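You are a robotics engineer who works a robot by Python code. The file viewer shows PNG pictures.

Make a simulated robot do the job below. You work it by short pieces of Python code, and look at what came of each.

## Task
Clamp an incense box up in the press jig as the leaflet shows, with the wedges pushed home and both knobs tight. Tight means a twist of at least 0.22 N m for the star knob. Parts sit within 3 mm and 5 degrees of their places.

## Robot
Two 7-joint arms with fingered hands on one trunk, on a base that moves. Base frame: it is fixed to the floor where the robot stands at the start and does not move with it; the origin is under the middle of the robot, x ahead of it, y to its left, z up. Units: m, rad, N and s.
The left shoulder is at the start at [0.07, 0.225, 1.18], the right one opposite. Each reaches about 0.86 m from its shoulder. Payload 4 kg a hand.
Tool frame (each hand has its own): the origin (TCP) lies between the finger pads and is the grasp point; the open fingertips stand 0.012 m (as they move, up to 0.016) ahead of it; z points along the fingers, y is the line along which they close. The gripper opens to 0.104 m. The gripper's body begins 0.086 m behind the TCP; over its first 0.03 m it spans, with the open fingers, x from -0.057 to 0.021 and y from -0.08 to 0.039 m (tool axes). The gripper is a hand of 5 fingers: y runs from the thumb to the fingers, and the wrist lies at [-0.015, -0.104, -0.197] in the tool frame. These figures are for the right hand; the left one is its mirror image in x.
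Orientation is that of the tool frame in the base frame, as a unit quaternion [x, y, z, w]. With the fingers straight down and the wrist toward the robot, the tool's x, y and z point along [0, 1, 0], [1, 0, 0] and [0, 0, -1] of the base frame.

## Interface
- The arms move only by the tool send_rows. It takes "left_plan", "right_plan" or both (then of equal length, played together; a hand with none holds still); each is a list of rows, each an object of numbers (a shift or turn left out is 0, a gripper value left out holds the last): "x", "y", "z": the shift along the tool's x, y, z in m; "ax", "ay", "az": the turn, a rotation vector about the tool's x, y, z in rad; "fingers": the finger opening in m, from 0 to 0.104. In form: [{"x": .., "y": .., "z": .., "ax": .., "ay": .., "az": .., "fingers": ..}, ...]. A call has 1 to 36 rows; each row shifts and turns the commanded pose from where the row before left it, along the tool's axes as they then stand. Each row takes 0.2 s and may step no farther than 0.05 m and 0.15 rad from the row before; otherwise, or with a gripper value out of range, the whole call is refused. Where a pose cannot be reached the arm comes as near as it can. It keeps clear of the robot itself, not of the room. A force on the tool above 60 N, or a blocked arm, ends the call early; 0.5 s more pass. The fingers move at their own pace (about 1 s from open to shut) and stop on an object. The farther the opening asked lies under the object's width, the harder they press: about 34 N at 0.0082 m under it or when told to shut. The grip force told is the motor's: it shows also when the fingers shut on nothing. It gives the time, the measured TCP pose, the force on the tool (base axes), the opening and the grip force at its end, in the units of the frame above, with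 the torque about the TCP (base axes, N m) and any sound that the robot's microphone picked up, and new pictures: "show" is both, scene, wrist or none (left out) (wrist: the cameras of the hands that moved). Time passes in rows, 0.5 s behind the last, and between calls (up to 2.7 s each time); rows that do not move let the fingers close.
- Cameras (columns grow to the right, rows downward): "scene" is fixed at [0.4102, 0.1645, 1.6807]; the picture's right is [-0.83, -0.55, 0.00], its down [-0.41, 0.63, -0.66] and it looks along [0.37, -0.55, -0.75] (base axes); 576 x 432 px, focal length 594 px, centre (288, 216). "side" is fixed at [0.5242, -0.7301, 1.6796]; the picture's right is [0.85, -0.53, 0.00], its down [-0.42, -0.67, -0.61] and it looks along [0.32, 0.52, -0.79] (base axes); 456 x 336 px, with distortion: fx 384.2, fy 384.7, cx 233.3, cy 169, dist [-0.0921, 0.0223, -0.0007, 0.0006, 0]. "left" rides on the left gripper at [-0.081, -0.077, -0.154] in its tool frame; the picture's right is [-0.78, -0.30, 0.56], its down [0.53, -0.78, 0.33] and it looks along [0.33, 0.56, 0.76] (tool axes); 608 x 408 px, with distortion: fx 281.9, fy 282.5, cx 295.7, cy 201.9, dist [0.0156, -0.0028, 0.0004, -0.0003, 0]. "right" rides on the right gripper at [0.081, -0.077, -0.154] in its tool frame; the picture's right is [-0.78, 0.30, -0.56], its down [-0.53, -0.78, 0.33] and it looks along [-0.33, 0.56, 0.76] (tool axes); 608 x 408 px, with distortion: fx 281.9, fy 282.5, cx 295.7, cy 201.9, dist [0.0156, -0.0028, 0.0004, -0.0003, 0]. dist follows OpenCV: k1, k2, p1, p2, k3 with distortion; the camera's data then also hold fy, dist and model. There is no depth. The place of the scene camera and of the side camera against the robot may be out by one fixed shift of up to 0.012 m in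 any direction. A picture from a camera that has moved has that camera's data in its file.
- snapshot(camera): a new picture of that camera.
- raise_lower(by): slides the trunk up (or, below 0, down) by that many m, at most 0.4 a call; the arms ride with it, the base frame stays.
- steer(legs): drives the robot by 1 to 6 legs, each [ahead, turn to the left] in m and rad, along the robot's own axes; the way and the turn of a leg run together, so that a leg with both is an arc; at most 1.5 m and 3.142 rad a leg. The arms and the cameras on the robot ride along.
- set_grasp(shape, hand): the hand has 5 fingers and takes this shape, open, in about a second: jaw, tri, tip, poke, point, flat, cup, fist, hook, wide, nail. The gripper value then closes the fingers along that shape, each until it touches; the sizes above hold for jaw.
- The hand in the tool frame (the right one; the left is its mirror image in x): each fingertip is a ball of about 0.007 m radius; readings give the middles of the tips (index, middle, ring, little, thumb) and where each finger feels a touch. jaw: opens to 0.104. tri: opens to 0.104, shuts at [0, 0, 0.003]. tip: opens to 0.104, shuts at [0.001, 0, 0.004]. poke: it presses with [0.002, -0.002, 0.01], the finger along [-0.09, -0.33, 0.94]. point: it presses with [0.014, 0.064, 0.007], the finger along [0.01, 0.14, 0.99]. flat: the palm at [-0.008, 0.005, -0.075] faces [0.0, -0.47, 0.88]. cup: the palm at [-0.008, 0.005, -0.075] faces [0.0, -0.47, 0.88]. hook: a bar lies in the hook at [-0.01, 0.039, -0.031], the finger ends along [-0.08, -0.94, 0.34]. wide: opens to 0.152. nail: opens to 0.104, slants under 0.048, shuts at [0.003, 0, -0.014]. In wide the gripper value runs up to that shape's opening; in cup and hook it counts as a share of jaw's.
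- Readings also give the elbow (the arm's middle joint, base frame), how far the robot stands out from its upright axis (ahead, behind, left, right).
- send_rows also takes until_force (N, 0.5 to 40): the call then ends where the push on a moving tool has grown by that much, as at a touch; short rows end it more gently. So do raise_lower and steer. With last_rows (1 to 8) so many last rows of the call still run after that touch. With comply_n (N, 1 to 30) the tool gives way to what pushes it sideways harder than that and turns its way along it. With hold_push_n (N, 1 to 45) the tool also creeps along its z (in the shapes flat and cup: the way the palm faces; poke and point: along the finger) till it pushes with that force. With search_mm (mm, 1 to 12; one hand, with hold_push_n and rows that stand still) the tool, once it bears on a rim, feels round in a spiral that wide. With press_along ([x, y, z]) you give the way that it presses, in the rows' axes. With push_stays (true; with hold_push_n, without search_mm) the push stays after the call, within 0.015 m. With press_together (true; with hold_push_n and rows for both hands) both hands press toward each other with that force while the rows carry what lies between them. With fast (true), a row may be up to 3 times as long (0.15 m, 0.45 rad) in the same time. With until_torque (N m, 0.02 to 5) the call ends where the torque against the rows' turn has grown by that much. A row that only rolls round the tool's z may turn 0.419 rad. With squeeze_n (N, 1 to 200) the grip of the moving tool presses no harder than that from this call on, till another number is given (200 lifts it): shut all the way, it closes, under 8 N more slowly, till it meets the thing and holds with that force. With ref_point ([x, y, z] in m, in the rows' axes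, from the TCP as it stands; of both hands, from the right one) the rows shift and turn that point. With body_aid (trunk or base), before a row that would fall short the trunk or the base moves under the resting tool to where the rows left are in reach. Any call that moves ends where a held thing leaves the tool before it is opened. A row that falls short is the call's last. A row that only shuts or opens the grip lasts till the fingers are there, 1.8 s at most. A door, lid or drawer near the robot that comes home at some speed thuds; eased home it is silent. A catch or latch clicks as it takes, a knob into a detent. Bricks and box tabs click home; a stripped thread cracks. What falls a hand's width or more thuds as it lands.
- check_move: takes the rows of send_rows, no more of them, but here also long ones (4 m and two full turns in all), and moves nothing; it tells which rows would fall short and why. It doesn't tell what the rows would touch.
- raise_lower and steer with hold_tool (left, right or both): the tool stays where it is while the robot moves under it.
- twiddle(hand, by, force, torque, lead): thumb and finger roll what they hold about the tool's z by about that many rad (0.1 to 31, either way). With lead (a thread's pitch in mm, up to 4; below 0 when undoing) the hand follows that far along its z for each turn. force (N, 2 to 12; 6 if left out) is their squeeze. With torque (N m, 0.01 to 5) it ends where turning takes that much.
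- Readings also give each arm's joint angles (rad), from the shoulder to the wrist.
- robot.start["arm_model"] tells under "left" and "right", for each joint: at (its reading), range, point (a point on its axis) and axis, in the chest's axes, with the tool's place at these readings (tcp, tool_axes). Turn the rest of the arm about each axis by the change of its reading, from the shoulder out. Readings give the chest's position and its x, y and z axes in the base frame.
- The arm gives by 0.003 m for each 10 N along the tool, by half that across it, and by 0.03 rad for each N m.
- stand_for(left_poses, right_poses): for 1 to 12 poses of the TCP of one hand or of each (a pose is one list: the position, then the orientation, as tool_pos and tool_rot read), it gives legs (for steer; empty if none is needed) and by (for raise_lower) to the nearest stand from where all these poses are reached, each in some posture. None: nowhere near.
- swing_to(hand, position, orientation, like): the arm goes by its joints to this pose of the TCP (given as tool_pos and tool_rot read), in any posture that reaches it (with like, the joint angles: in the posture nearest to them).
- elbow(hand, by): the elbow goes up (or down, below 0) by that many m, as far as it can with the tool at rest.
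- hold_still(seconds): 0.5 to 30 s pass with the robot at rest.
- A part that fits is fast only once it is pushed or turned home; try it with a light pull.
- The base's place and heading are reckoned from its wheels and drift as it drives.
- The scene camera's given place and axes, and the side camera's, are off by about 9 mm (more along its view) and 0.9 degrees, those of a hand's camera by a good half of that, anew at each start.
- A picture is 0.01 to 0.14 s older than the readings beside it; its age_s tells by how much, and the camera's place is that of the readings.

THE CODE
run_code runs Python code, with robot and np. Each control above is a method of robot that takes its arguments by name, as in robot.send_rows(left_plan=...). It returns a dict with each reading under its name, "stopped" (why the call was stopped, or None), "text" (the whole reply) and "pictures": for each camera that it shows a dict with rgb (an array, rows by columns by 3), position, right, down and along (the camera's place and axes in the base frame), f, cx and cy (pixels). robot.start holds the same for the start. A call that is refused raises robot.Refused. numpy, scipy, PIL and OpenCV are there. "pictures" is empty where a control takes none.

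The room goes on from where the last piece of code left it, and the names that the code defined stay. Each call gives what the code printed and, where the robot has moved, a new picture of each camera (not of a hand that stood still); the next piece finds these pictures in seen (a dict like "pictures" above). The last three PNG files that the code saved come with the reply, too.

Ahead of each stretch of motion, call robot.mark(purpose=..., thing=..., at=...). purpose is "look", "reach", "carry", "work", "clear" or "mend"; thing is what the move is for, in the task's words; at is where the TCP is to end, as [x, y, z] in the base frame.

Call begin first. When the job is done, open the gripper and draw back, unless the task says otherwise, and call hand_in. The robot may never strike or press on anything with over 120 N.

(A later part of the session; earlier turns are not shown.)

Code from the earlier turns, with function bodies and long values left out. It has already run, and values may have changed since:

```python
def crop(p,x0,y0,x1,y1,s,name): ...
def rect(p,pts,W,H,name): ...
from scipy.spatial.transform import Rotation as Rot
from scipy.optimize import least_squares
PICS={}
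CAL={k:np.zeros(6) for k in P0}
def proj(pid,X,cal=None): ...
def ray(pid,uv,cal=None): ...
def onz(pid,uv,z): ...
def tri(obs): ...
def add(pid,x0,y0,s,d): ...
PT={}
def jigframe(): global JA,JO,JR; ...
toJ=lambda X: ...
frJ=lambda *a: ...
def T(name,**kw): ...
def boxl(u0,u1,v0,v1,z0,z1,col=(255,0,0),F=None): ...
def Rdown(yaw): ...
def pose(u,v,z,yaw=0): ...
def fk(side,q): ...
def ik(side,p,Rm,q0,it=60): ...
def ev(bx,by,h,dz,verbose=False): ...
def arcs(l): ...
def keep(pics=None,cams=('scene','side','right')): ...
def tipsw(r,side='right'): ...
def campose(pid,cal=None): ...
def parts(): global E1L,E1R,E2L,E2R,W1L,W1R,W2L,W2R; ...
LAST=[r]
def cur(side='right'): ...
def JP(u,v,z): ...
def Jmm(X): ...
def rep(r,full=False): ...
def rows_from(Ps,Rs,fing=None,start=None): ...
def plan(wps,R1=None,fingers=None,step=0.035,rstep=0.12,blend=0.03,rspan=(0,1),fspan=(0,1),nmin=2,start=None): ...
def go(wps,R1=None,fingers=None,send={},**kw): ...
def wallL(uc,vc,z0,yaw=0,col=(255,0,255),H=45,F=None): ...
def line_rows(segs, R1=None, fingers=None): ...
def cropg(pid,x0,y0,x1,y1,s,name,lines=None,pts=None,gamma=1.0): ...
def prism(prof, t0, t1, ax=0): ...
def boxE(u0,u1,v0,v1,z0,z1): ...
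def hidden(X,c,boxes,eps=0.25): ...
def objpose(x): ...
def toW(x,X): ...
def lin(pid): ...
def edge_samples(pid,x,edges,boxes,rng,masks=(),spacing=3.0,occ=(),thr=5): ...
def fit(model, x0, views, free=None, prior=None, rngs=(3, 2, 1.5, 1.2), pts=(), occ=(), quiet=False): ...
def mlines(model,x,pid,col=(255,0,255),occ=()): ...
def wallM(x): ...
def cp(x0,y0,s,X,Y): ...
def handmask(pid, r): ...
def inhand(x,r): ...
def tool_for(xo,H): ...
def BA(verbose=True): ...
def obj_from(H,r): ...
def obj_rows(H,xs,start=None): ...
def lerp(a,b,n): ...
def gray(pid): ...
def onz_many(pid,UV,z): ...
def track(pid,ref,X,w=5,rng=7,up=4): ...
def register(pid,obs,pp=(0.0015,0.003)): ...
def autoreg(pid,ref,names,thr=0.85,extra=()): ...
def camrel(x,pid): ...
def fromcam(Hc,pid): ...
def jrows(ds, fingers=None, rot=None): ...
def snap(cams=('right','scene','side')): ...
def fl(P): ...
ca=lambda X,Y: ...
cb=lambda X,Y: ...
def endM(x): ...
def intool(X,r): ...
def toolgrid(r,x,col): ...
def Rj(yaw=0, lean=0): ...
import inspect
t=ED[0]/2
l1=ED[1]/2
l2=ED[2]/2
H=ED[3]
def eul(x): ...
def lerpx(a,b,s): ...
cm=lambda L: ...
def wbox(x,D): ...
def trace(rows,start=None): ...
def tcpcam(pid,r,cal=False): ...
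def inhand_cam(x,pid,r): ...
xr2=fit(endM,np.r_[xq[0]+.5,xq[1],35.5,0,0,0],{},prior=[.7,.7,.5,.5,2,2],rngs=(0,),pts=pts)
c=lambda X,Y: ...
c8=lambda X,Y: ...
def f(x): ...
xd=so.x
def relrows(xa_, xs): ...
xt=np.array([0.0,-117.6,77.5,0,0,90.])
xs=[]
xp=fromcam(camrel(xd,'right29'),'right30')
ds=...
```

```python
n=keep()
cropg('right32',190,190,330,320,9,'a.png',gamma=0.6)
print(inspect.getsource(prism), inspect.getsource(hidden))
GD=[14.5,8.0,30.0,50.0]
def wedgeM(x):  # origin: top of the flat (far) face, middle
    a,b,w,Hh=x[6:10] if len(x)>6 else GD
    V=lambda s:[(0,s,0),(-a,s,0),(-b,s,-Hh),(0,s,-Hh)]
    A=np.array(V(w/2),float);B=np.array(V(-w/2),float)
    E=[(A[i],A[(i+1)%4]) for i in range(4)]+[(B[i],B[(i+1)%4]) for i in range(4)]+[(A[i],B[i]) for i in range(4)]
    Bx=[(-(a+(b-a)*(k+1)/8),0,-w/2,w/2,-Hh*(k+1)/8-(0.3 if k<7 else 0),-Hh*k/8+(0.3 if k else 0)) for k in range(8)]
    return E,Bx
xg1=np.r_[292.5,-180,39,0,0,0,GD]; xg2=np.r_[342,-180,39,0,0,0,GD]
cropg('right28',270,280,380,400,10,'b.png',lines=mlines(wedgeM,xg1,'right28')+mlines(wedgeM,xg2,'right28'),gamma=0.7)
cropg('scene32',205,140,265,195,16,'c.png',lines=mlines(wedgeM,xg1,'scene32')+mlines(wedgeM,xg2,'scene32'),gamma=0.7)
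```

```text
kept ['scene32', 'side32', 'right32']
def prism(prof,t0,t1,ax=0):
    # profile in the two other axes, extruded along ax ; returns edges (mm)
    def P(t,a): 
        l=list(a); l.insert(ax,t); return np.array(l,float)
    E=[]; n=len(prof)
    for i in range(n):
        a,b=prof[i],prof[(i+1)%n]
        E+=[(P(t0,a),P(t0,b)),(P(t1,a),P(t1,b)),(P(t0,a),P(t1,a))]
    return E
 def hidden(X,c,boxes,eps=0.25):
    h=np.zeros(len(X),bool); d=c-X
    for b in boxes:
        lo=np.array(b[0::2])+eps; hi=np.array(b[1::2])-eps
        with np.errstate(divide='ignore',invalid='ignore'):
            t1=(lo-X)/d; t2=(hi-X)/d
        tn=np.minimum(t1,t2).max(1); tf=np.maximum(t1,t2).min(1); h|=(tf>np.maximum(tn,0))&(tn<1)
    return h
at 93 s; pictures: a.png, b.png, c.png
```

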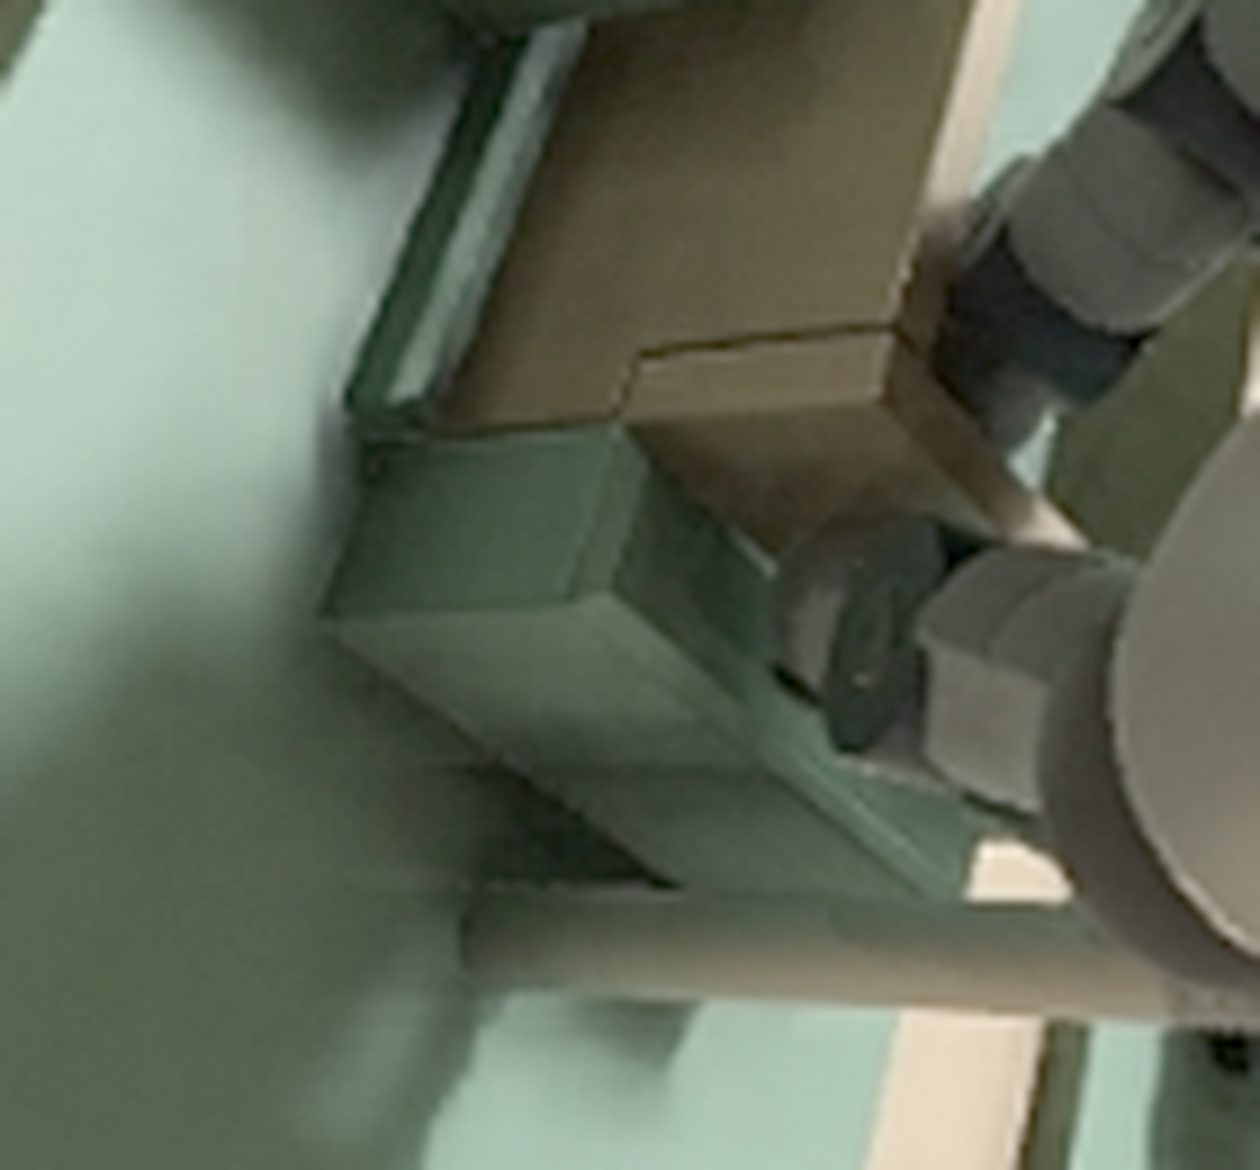

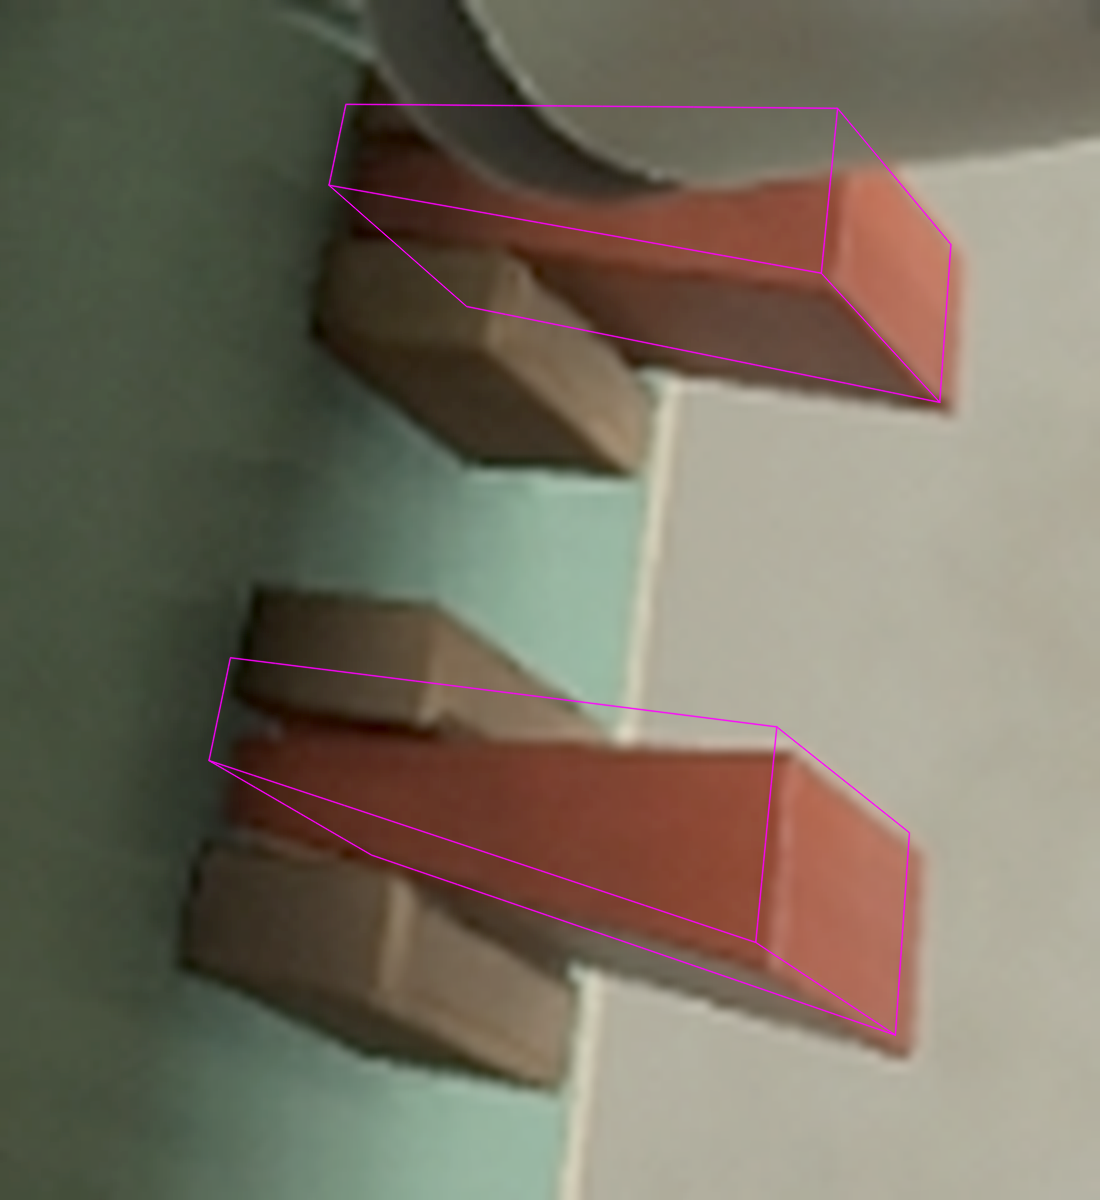

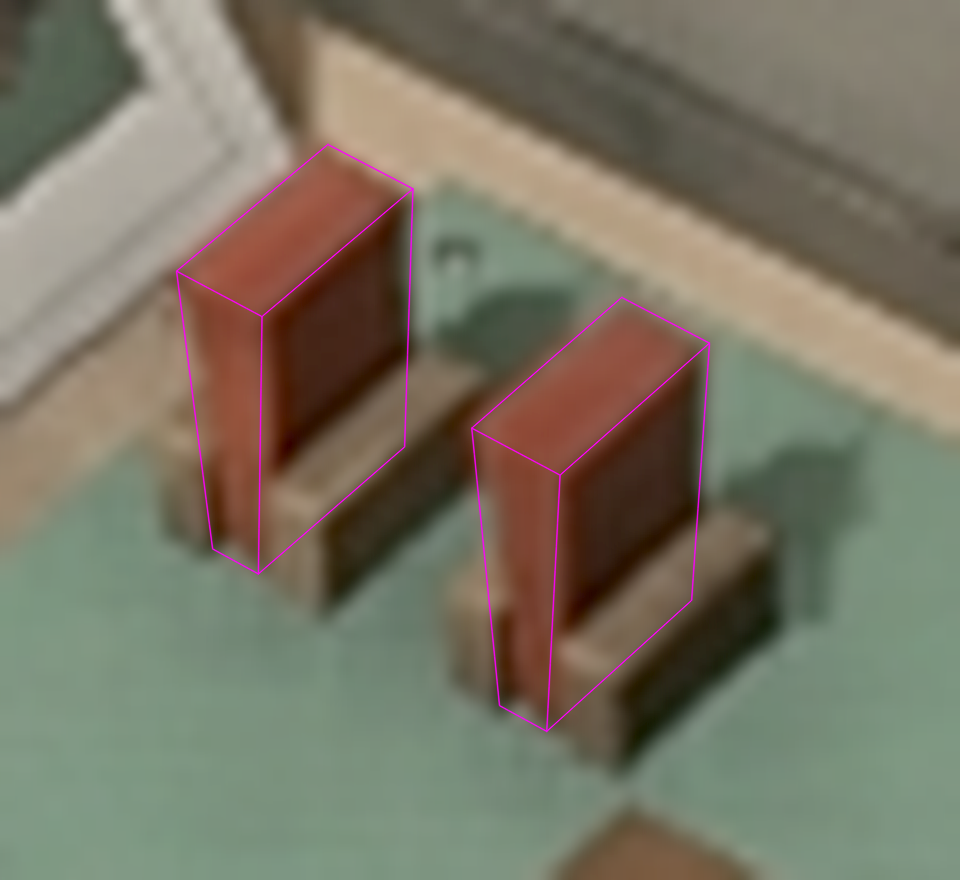

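```python
print(proj('right28',toW(xr2,(t,l1,0))))
# register 27/28 on the end wall as it stood, then fit wedge corners
a28=lambda X,Y: cp(270,280,10,X,Y); a27=lambda X,Y: cp(250,280,10,X,Y); sc=lambda X,Y: cp(205,140,16,X,Y)
ob=[('right28',0,'tfl',a28(795,752)),('right28',0,'tnl',a28(770,968)),('right28',0,'tfr',a28(925,850)),('right28',0,'tnr',a28(912,1055)),('right28',0,'bfl',a28(240,738)),('right28',0,'bnl',a28(228,825)),
('right28',1,'tnl',a28(832,288)),('right28',1,'tfr',a28(962,255)),('right28',1,'tnr',a28(955,415)),('right28',1,'bnl',a28(350,228)),
('right27',0,'tfl',a27(690,742)),('right27',0,'tnl',a27(658,935)),('right27',0,'tfr',a27(835,838)),('right27',0,'tnr',a27(810,1030)),('right27',0,'bfl',a27(195,720)),('right27',0,'bnl',a27(185,808)),('right27',1,'tnr',a27(888,420))]
def cor(y,i,k):
    u,v,z=y[3*i:3*i+3]; a,bf,bn,w,Hh=y[6:11]
    du={'tf':0,'tn':-a,'bf':-bf,'bn':-bn}[k[:2]]
    return JP(u+du,v+(w/2 if k[2]=='l' else -w/2),z-(Hh if k[0]=='b' else 0))
def f(y):
    cal=dict(CAL); cal['right27']=np.r_[y[11:14]/1000,0,0,0]; cal['right28']=np.r_[y[14:17]/1000,0,0,0]
    r=[(proj(p,cor(y,i,k),cal)[0]-uv)/0.4 for p,i,k,uv in ob]
    r+=[y[11:17]/0.8,[(y[2]-y[10]+10.5)/0.7,(y[2]-y[5])/0.1,(y[0]-292.3)/0.7,(y[1]+180.3)/1,(y[3]-342)/0.7,(y[4]+180.3)/1]]
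    return np.concatenate(r)
so=least_squares(f,np.r_[292.5,-180,39,342,-180,39,14.5,0,8,30,50,np.zeros(6)]); print(np.round(so.x,1),np.round(so.fun,1))
cropg('side32',335,210,380,255,20,'a.png',lines=mlines(wedgeM,xg1,'side32')+mlines(wedgeM,xg2,'side32'),gamma=0.7)
cropg('right28',200,20,460,200,5,'b.png',gamma=1.0)
```

```text
[[288.7244 227.4025]]
[ 292.2 -180.8   39.1  342.2 -180.8   39.1   14.4    4.2   10.8   29.7   48.8   -0.6    0.6   -0.6   -0.7   -0.8    0.8] [-0.7 -0.2  0.5 -0.3 -0.5  1.1 -0.6  0.4  1.2 -0.8 -0.3 -0.7  1.  -0.2  0.3  0.5 -0.6 -0.2 -0.7  0.1 -0.1 -0.9  0.2  1.3  0.2 -0.5  0.7 -0.9  0.9  1.3 -1.8
  0.  -0.4 -0.1 -0.7  0.7 -0.8 -0.8 -1.   1.   1.2 -0.1 -0.2 -0.5  0.2 -0.5]
at 93 s; pictures: a.png, b.png
```

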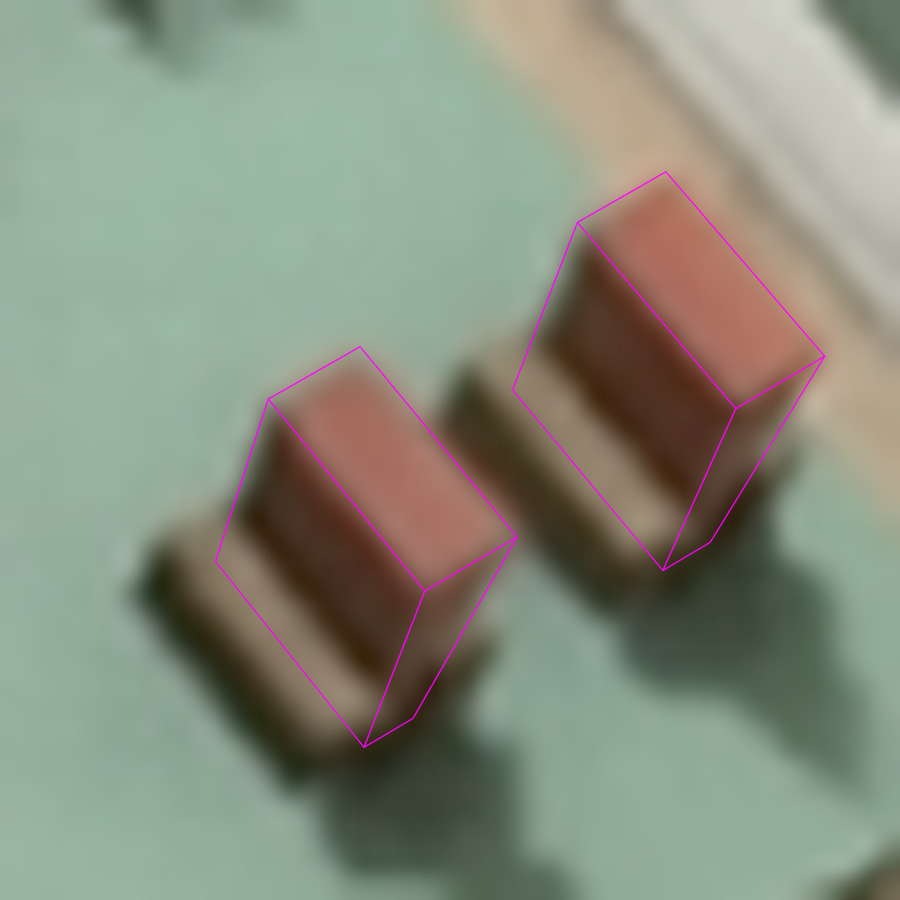

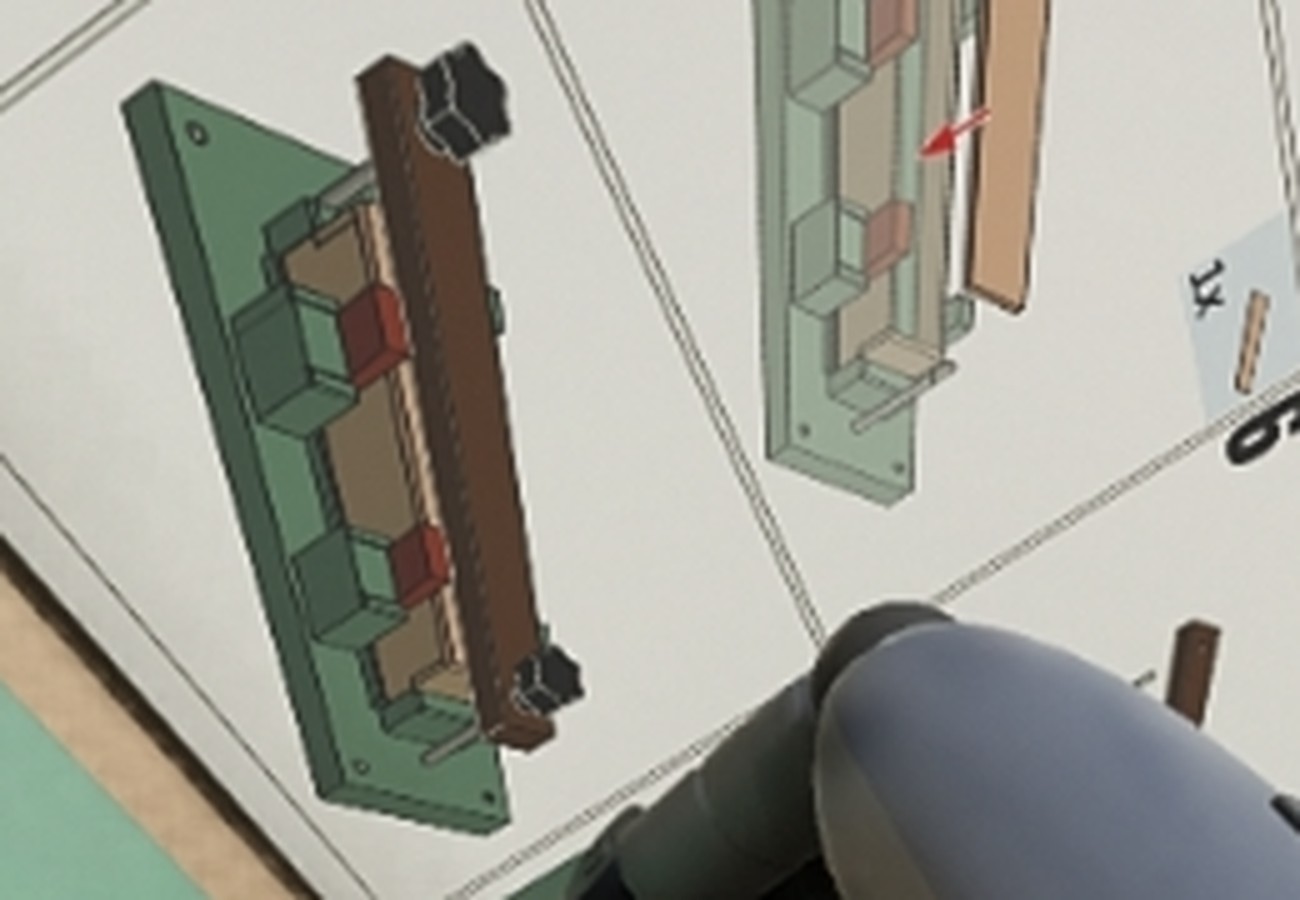

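```python
autoreg('right26','right25',['J2','BLL','BLR','EOT','EOB','RLO'],thr=0.8)
autoreg('right32','right30',['J2','J3','J4','SL','BLL','BLR','BRL','BRR','HR'],thr=0.8)
print(Jmm(campose('right26')[0]),Jmm(campose('right32')[0]),Jmm(campose('right23')[0]),Jmm(campose('right29')[0]))
cropg('right26',115,245,255,385,9,'a.png',pts=[PT['BLL'],PT['BLR']],gamma=0.5)
cropg('right32',210,100,305,200,12,'b.png',pts=[PT['BRL'],PT['BRR']],gamma=0.6)
cropg('right23',70,245,200,360,10,'c.png',pts=[PT['BLL'],PT['BLR']],gamma=0.5)
print([k for k in PICS if k.startswith('right')],[k for k in CAL])
```

```text
[('J2', 0.95), ('BLL', 0.93), ('BLR', 0.98), ('EOT', 0.98), ('EOB', 0.99), ('RLO', 0.94)]
reg right26 shift(J,mm) [-0.   1.5  0.2] rot mrad [ 0.5  0.6 -0.1] res [0.1 0.1 0.1 0.  0.1 0.3]
[('J2', 0.92), ('J3', 0.95), ('J4', 0.95), ('SL', 0.99), ('BLL', 0.99), ('BLR', 0.99), ('BRL', 0.99), ('BRR', 0.99), ('HR', 0.97)]
reg right32 shift(J,mm) [-1.7  0.8  0.1] rot mrad [-0.1  0.4 -0.6] res [0.2 0.1 0.1 0.  0.1 0.2 0.1 0.1 0.1]
[-139.5239   31.2526  157.1389] [-151.4415 -203.8022  142.1543] [-137.1003   41.9329  217.48  ] [-150.7939 -204.3868  200.0568]
['right0', 'right1', 'right2', 'right3', 'right4', 'right5', 'right6', 'right7', 'right8', 'right9', 'right10', 'right11', 'right12', 'right13', 'right14', 'right15', 'right16', 'right17', 'right18', 'right19', 'right20', 'right21', 'right22', 'right23', 'right24', 'right25', 'right26', 'right27', 'right28', 'right29', 'right30', 'right31', 'right32'] ['scene', 'right', 'left', 'side', 'drift', 'right0', 'right1', 'right2', 'right3', 'right6', 'right7', 'right8', 'right9', 'right10', 'right11', 'right14', 'right15', 'right16', 'right17', 'right18', 'right23', 'right24', 'right25', 'right29', 'right30', 'right26', 'right32']
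at 93 s; pictures: a.png, b.png, c.png
```

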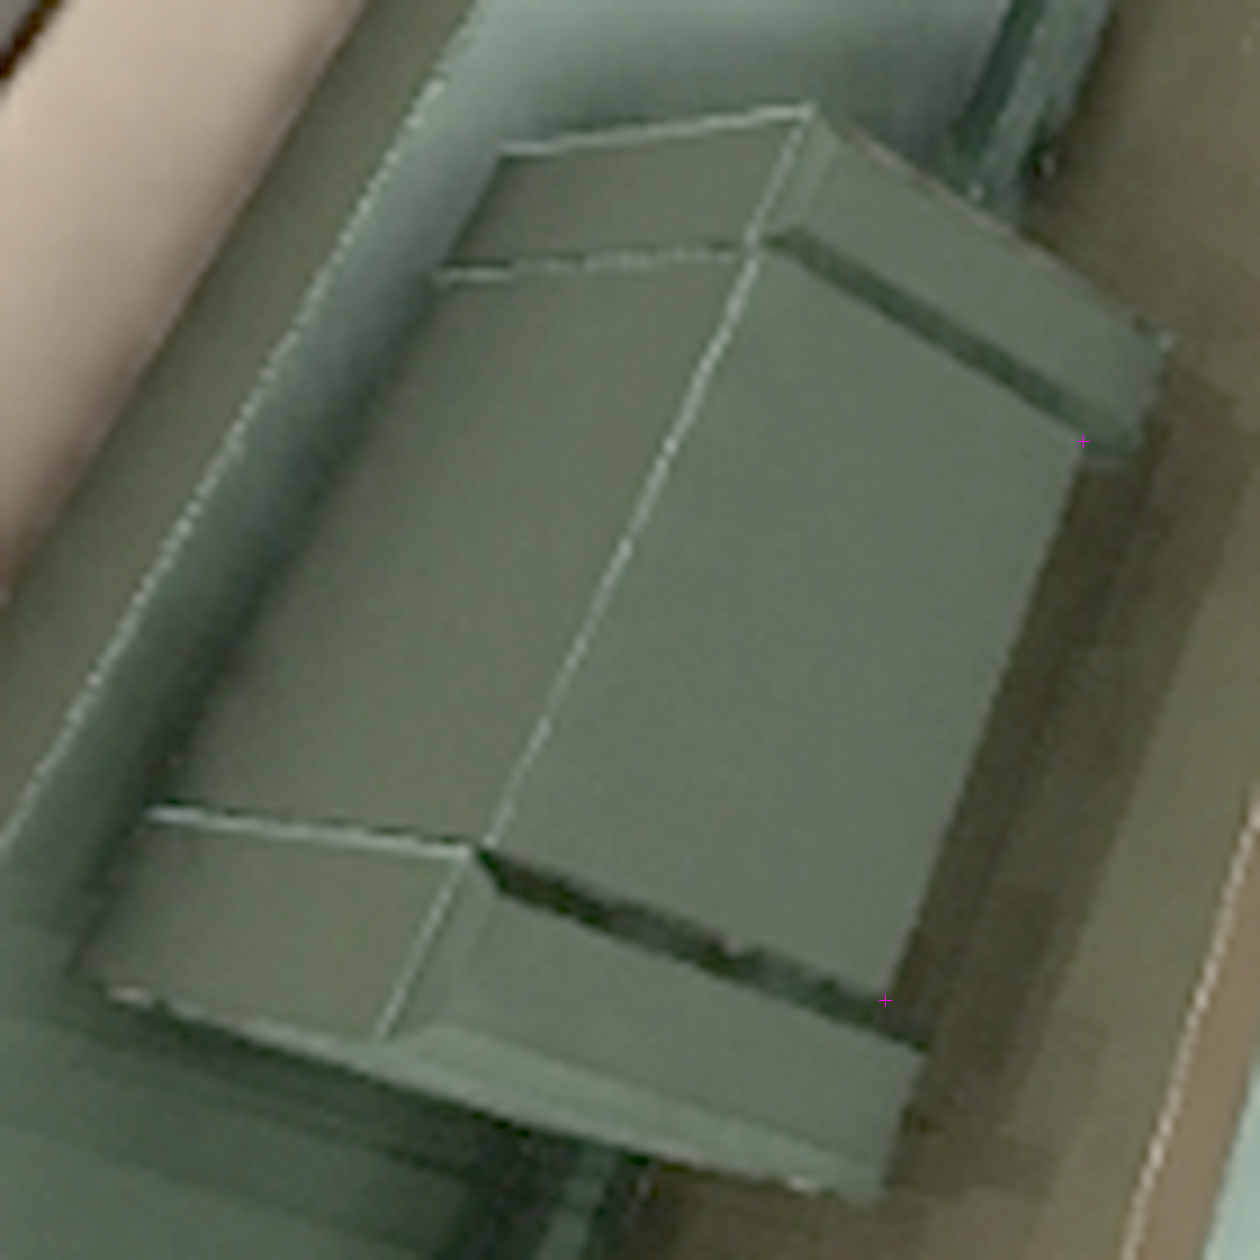

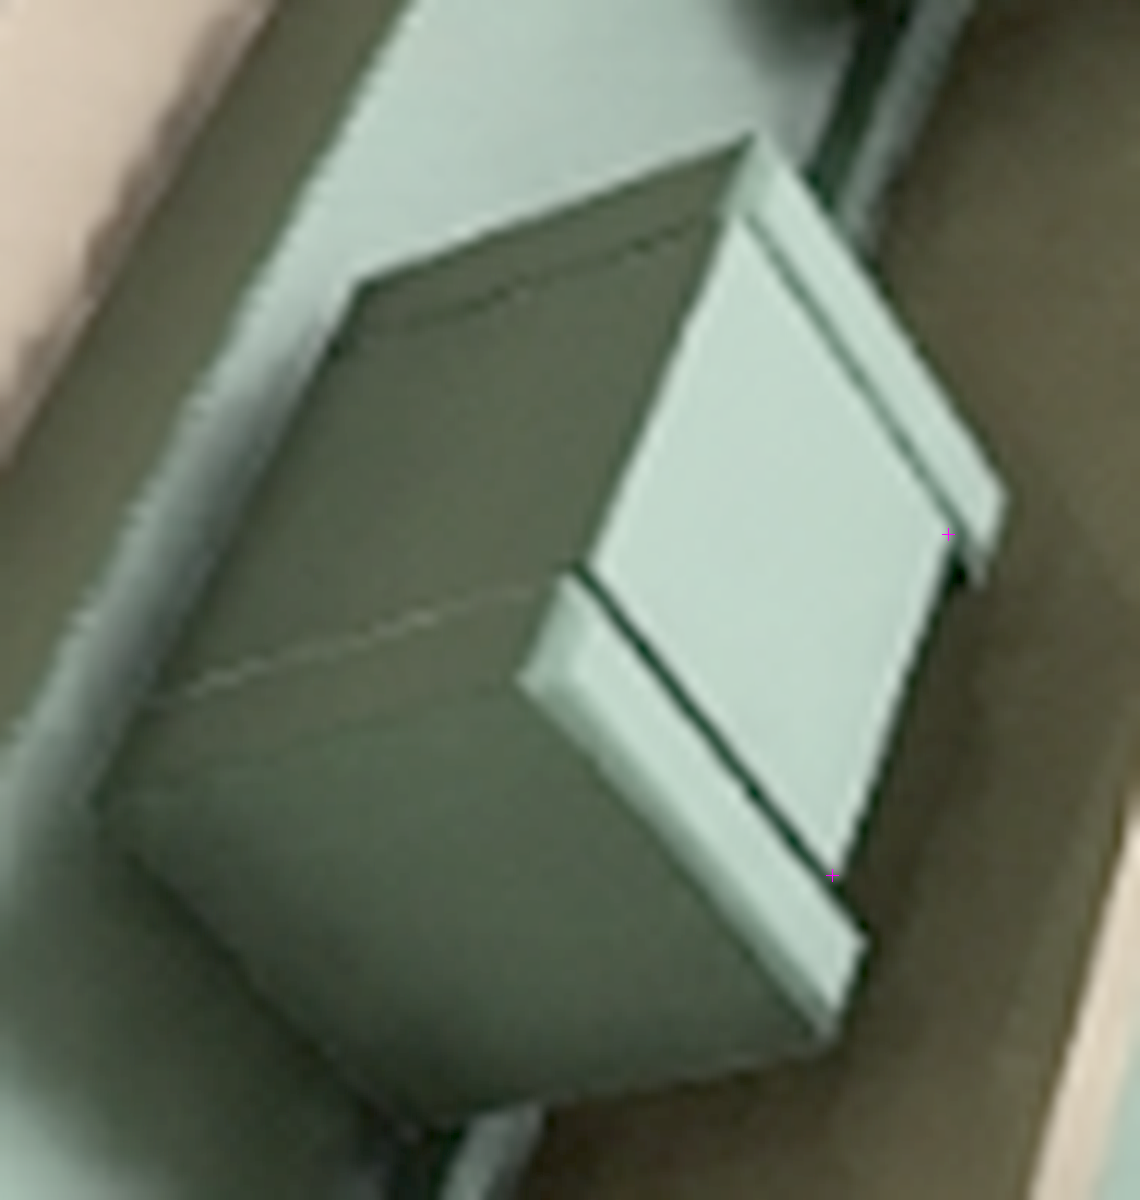

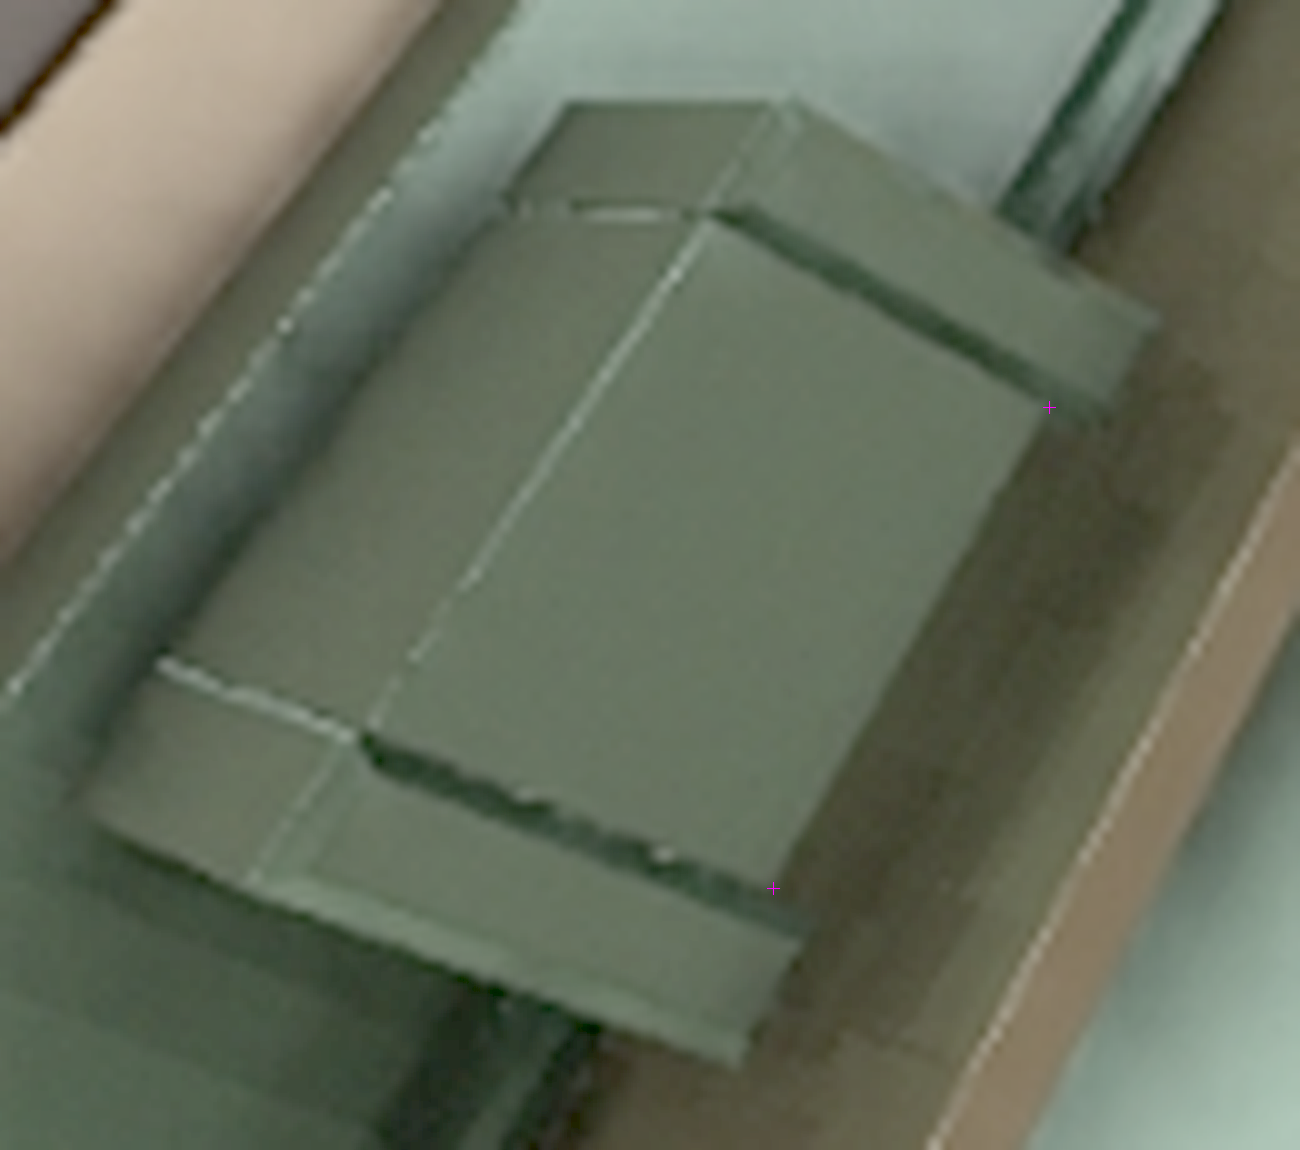

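```python
c=lambda X,Y: cp(115,245,9,X,Y)
for nm,uv,z in [('L cheek top in back',c(797,228),33.6),('L cheek top in front',c(1140,430),33.6),('L cheek low',c(1100,465),31.6),('R cheek top in back',c(497,890),33.6),('R cheek top in front',c(925,1055),33.6),('R cheek top out',c(430,1025),33.6),('blk back L',c(755,250),33.6),('blk back R',c(490,845),33.6),('Lcheek out back low',c(810,108),31.6),('R cheek out back low',c(383,1040),31.6)]:
    print(nm,np.round(Jmm(onz('right26',uv,JP(0,0,z)[2])),1))
GD=[14.4,6.6,29.7,49.0]
def wedgeM(x):  # origin: middle of the top
    a,b,w,Hh=x[6:10] if len(x)>6 else GD
    E=[]
    V=lambda s:[(a/2,s,0),(-a/2,s,0),(-b/2,s,-Hh),(b/2,s,-Hh)]
    A=np.array(V(w/2),float);B=np.array(V(-w/2),float)
    E=[(A[i],A[(i+1)%4]) for i in range(4)]+[(B[i],B[(i+1)%4]) for i in range(4)]+[(A[i],B[i]) for i in range(4)]
    Bx=[(-(a+(b-a)*(k+1)/12)/2,(a+(b-a)*(k+1)/12)/2,-w/2,w/2,-Hh*(k+1)/12-(0.3 if k<11 else 0),-Hh*k/12+(0.3 if k else 0)) for k in range(12)]
    return E,Bx
def holder(u): return [(u-15,u-5,-196,-166,-11,5),(u+5,u+15,-196,-166,-11,5)]
G1=fit(wedgeM,np.r_[285,-180.8,39,0,0,0],{'scene32':[],'side32':[]},prior=[1,1,.5,.5,1,2],rngs=(1.2,1),occ=holder(285))
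G2=fit(wedgeM,np.r_[335,-180.8,39,0,0,0],{'scene32':[],'side32':[]},prior=[1,1,.5,.5,1,2],rngs=(1.2,1),occ=holder(335)+holder(285)+[(278,292,-196,-166,-11,39)])
def Rw(tilt,lean=0,yaw=0): return Rot.from_rotvec(JR@np.radians([0,-tilt,0]))*Rj(yaw,lean)
def chk(PR,start=None):
    rows=rows_from([a for a,b in PR],[b for a,b in PR],None,start)
    return robot.check_move(right_plan=rows)['text']
p,R=cur()
for lean in (0,10,20):
    PR=[(p+[0,0,0.06],R),(JP(150,-150,110),Rw(1,lean,45)),(JP(335,-181,65),Rw(3,lean)),(JP(335,-181,33),Rw(3,lean)),(JP(335,-181,90),Rw(3,lean)),(JP(150,-60,115),Rw(5,lean)),(JP(-37,60,105),Rw(7.7,lean)),(JP(-37,60,58),Rw(7.7,lean)),(JP(-37,60,105),Rw(7.7,lean)),(JP(-37,-60,105),Rw(7.7,lean)),(JP(-37,-60,58),Rw(7.7,lean))]
    print(lean,chk(PR)[:700],'\n')
```

```text
L cheek top in back [-64.1  77.3  33.6]
L cheek top in front [-36.   77.6  33.6]
L cheek low [-36.5  75.3  31.6]
R cheek top in back [-64.2  43.5  33.6]
R cheek top in front [-36.   43.2  33.6]
R cheek top out [-64.5  37.7  33.6]
blk back L [-65.9  75.1  33.6]
blk back R [-65.5  45.   33.6]
Lcheek out back low [-65.3  84.2  31.6]
R cheek out back low [-65.2  36.7  31.6]
fit [ 285.42 -180.14   38.97   -0.05   -0.73    0.59] 
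   sd [0.38 0.43 0.44 0.49 1.05 1.23] {'scene32': 17, 'side32': 10} med res px 0.15
fit [ 335.04 -180.38   38.97    0.04   -0.13    0.57] 
   sd [0.35 0.37 0.43 0.48 0.77 1.28] {'scene32': 20, 'side32': 13} med res px 0.1
0 right hand would fall short: row 7, 8, 9 (row 7: joint 5, 7 at its end (1 is at the shoulder); short by 0.079 m and 0.035 rad; another posture of the arm reaches the last pose; with body_aid the robot looks for a place from which the rows are in reach)
right fingertips at the last pose, as now bent (base frame): [[0.687, -0.382, 0.853], [0.668, -0.39, 0.913], [0.663, -0.407, 0.921], [0.661, -0.419, 0.924], [0.671, -0.382, 0.852]] 

10 right hand would fall short: row 6, 7, 8, 9, 10 (row 6: joint 5, 7 at its end (1 is at the shoulder); short by 0.068 m and 0.017 rad; another posture of the arm reaches the last pose; with body_aid the robot looks for a place from which the rows are in reach)
right fingertips at the last pose, as now bent (base frame): [[0.687, -0.382, 0.853], [0.668, -0.38, 0.914], [0.663, -0.395, 0.924], [0.661, -0.406, 0.93], [0.671, -0.382, 0.852]] 

20 every row is in reach
right fingertips at the last pose, as now bent (base frame): [[0.687, -0.383, 0.853], [0.668, -0.37, 0.913], [0.663, -0.383, 0.925], [0.661, -0.393, 0.933], [0.671, -0.383, 0.852]]
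at 93 s; pictures: scene, side
```

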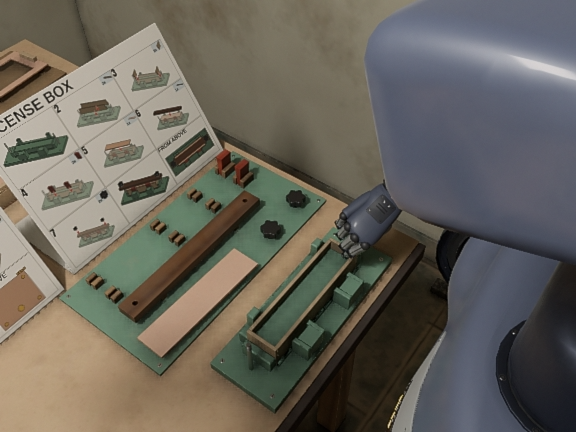

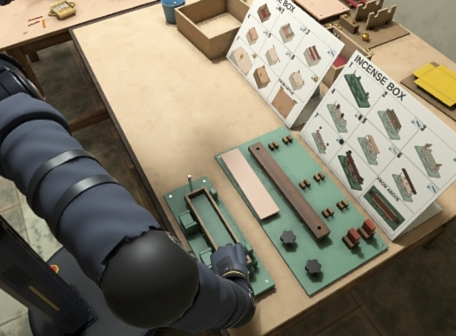

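```python
for lean in (-25,-15,20,25,30):
  for u in (-37,-50):
    PR=[(p+[0,0,0.06],R),(JP(150,-150,110),Rw(1,lean,45)),(JP(335,-181,65),Rw(3,lean)),(JP(335,-181,33),Rw(3,lean)),(JP(335,-181,90),Rw(3,lean)),(JP(150,-60,115),Rw(5,lean)),(JP(u,60,105),Rw(7.7,lean)),(JP(u,60,58),Rw(7.7,lean)),(JP(u,60,95),Rw(7.7,lean)),(JP(u,-60,105),Rw(7.7,lean)),(JP(u,-60,58),Rw(7.7,lean))]
    print(lean,u,chk(PR).split('\n')[0][:160])
```

```text
-25 -37 right hand would fall short: row 3, 4, 5, 11 (row 3: the arm is stretched; short by 0.055 m and 0.227 rad; another posture of the arm reaches the last pose; wit
-25 -50 right hand would fall short: row 3, 4, 5, 11 (row 3: the arm is stretched; short by 0.055 m and 0.227 rad; another posture of the arm reaches the last pose; wit
-15 -37 right hand would fall short: row 4 (row 4: the arm is stretched; short by 0.025 m and 0.0 rad; another posture of the arm reaches the last pose; with body_aid t
-15 -50 right hand would fall short: row 4 (row 4: the arm is stretched; short by 0.025 m and 0.0 rad; another posture of the arm reaches the last pose; with body_aid t
20 -37 every row is in reach
20 -50 every row is in reach
25 -37 every row is in reach
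25 -50 every row is in reach
30 -37 every row is in reach
30 -50 every row is in reach
at 93 s; pictures: scene, side
```

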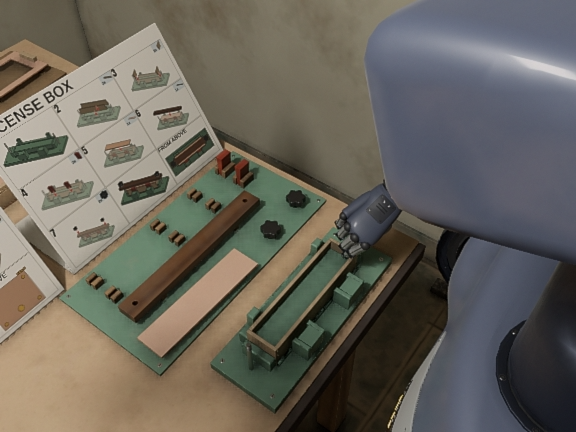

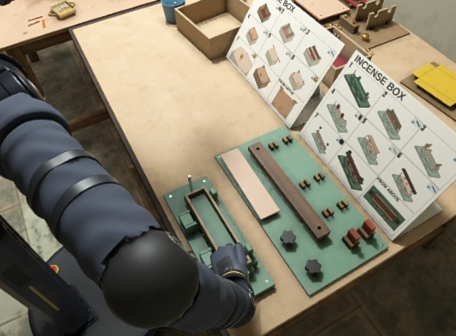

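```python
p,R=cur()
robot.mark(purpose='clear',thing='second end wall',at=[float(v) for v in p+[0,0,0.045]])
rows=[{'fingers':0.014},{}]+jrows([(0,0,4),(0,0,11),(0,1,16),(0,2,14)])
r=rep(robot.send_rows(right_plan=rows))
Rg=Rw(3,20); Pg=JP(335.0,-180.0,35.5); Ph=Pg+[0,0,0.026]
robot.mark(purpose='reach',thing='first wedge',at=[float(v) for v in Pg])
R33=go([JP(10,-115,106),JP(270,-172,105),Ph],Rg,fingers=0.032,step=0.04,rstep=0.135,blend=0.04,rspan=(0.08,0.92),fspan=(0.4,1))
```

```text
t 95.0 stopped: None | TCP(J) [ -10.8 -114.4   85.2] rot(J)deg [-15.88 -22.56  86.34] F(J) [-0.3 -0.2 -0.1] T [-0.029 -0.021  0.   ] open 0.0136 gripF 0.1
    right_fingertips: [[0.0013, 0.0145, 0.0044], [-0.0089, -0.004, -0.0466], [-0.0248, -0.0074, -0.0563], [-0.036, -0.0075, -0.0618], [-0.0006, -0.0143, 0.0033]]
    right_joint angles: [0.126, 1.787, -1.337, 1.806, 0.492, 0.604, -0.175]
    right_elbow: [0.5205, -0.5648, 1.3498]
    right joints allow a turn about the tool's z of: [2.443, -2.793]
    trunk travel left (down, up): [-0.794, 0.146]
t 100.1 stopped: None | TCP(J) [ 334.9 -182.1   60.5] rot(J)deg [-19.66  -2.98  -0.6 ] F(J) [ 0.1  0.  -0.1] T [0.039 0.032 0.02 ] open 0.0308 gripF 0.1
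    right_fingertips: [[-0.0004, 0.0226, 0.0043], [-0.0089, -0.004, -0.0466], [-0.0248, -0.0074, -0.0563], [-0.036, -0.0075, -0.0618], [-0.0007, -0.0238, 0.0032]]
    right_joint angles: [1.051, 1.025, -1.611, 0.932, 0.768, -0.501, 0.735]
    right_elbow: [0.6662, -0.4727, 1.2045]
    right joints allow a turn about the tool's z of: [1.222, 0.0]
    trunk travel left (down, up): [-0.794, 0.146]
at 100 s; pictures: scene, right, side
```

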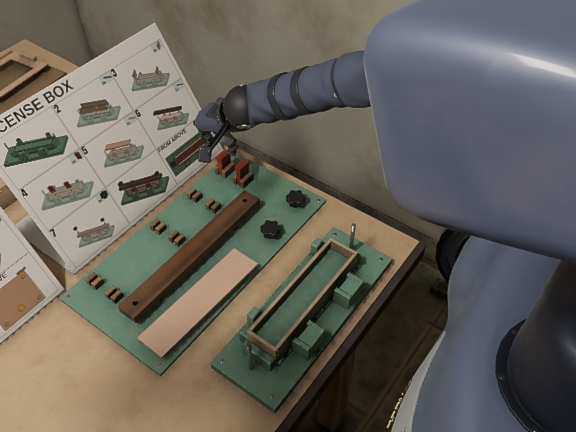

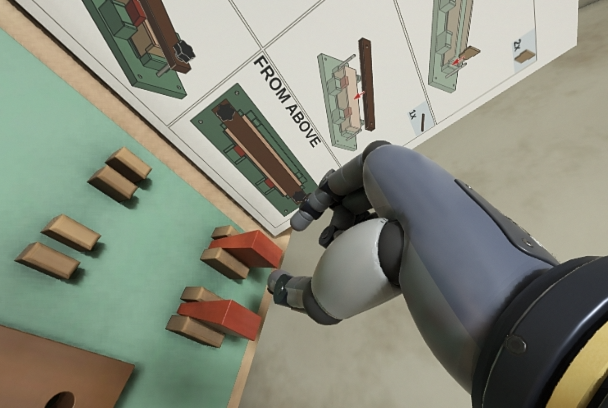

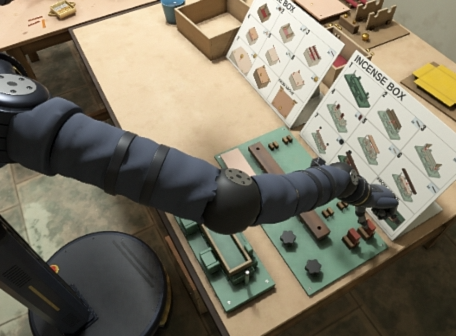

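```python
n=keep()
cropg('right33',155,210,305,360,8,'a.png',lines=mlines(wedgeM,G1,'right33',occ=holder(285))+mlines(wedgeM,G2,'right33',occ=holder(335)),gamma=0.8)
cropg('right33',155,210,305,360,8,'b.png',gamma=0.7)
cropg('right33',180,70,330,220,8,'c.png',gamma=0.9)
```

```text
kept ['scene33', 'side33', 'right33']
at 100 s; pictures: a.png, b.png, c.png
```

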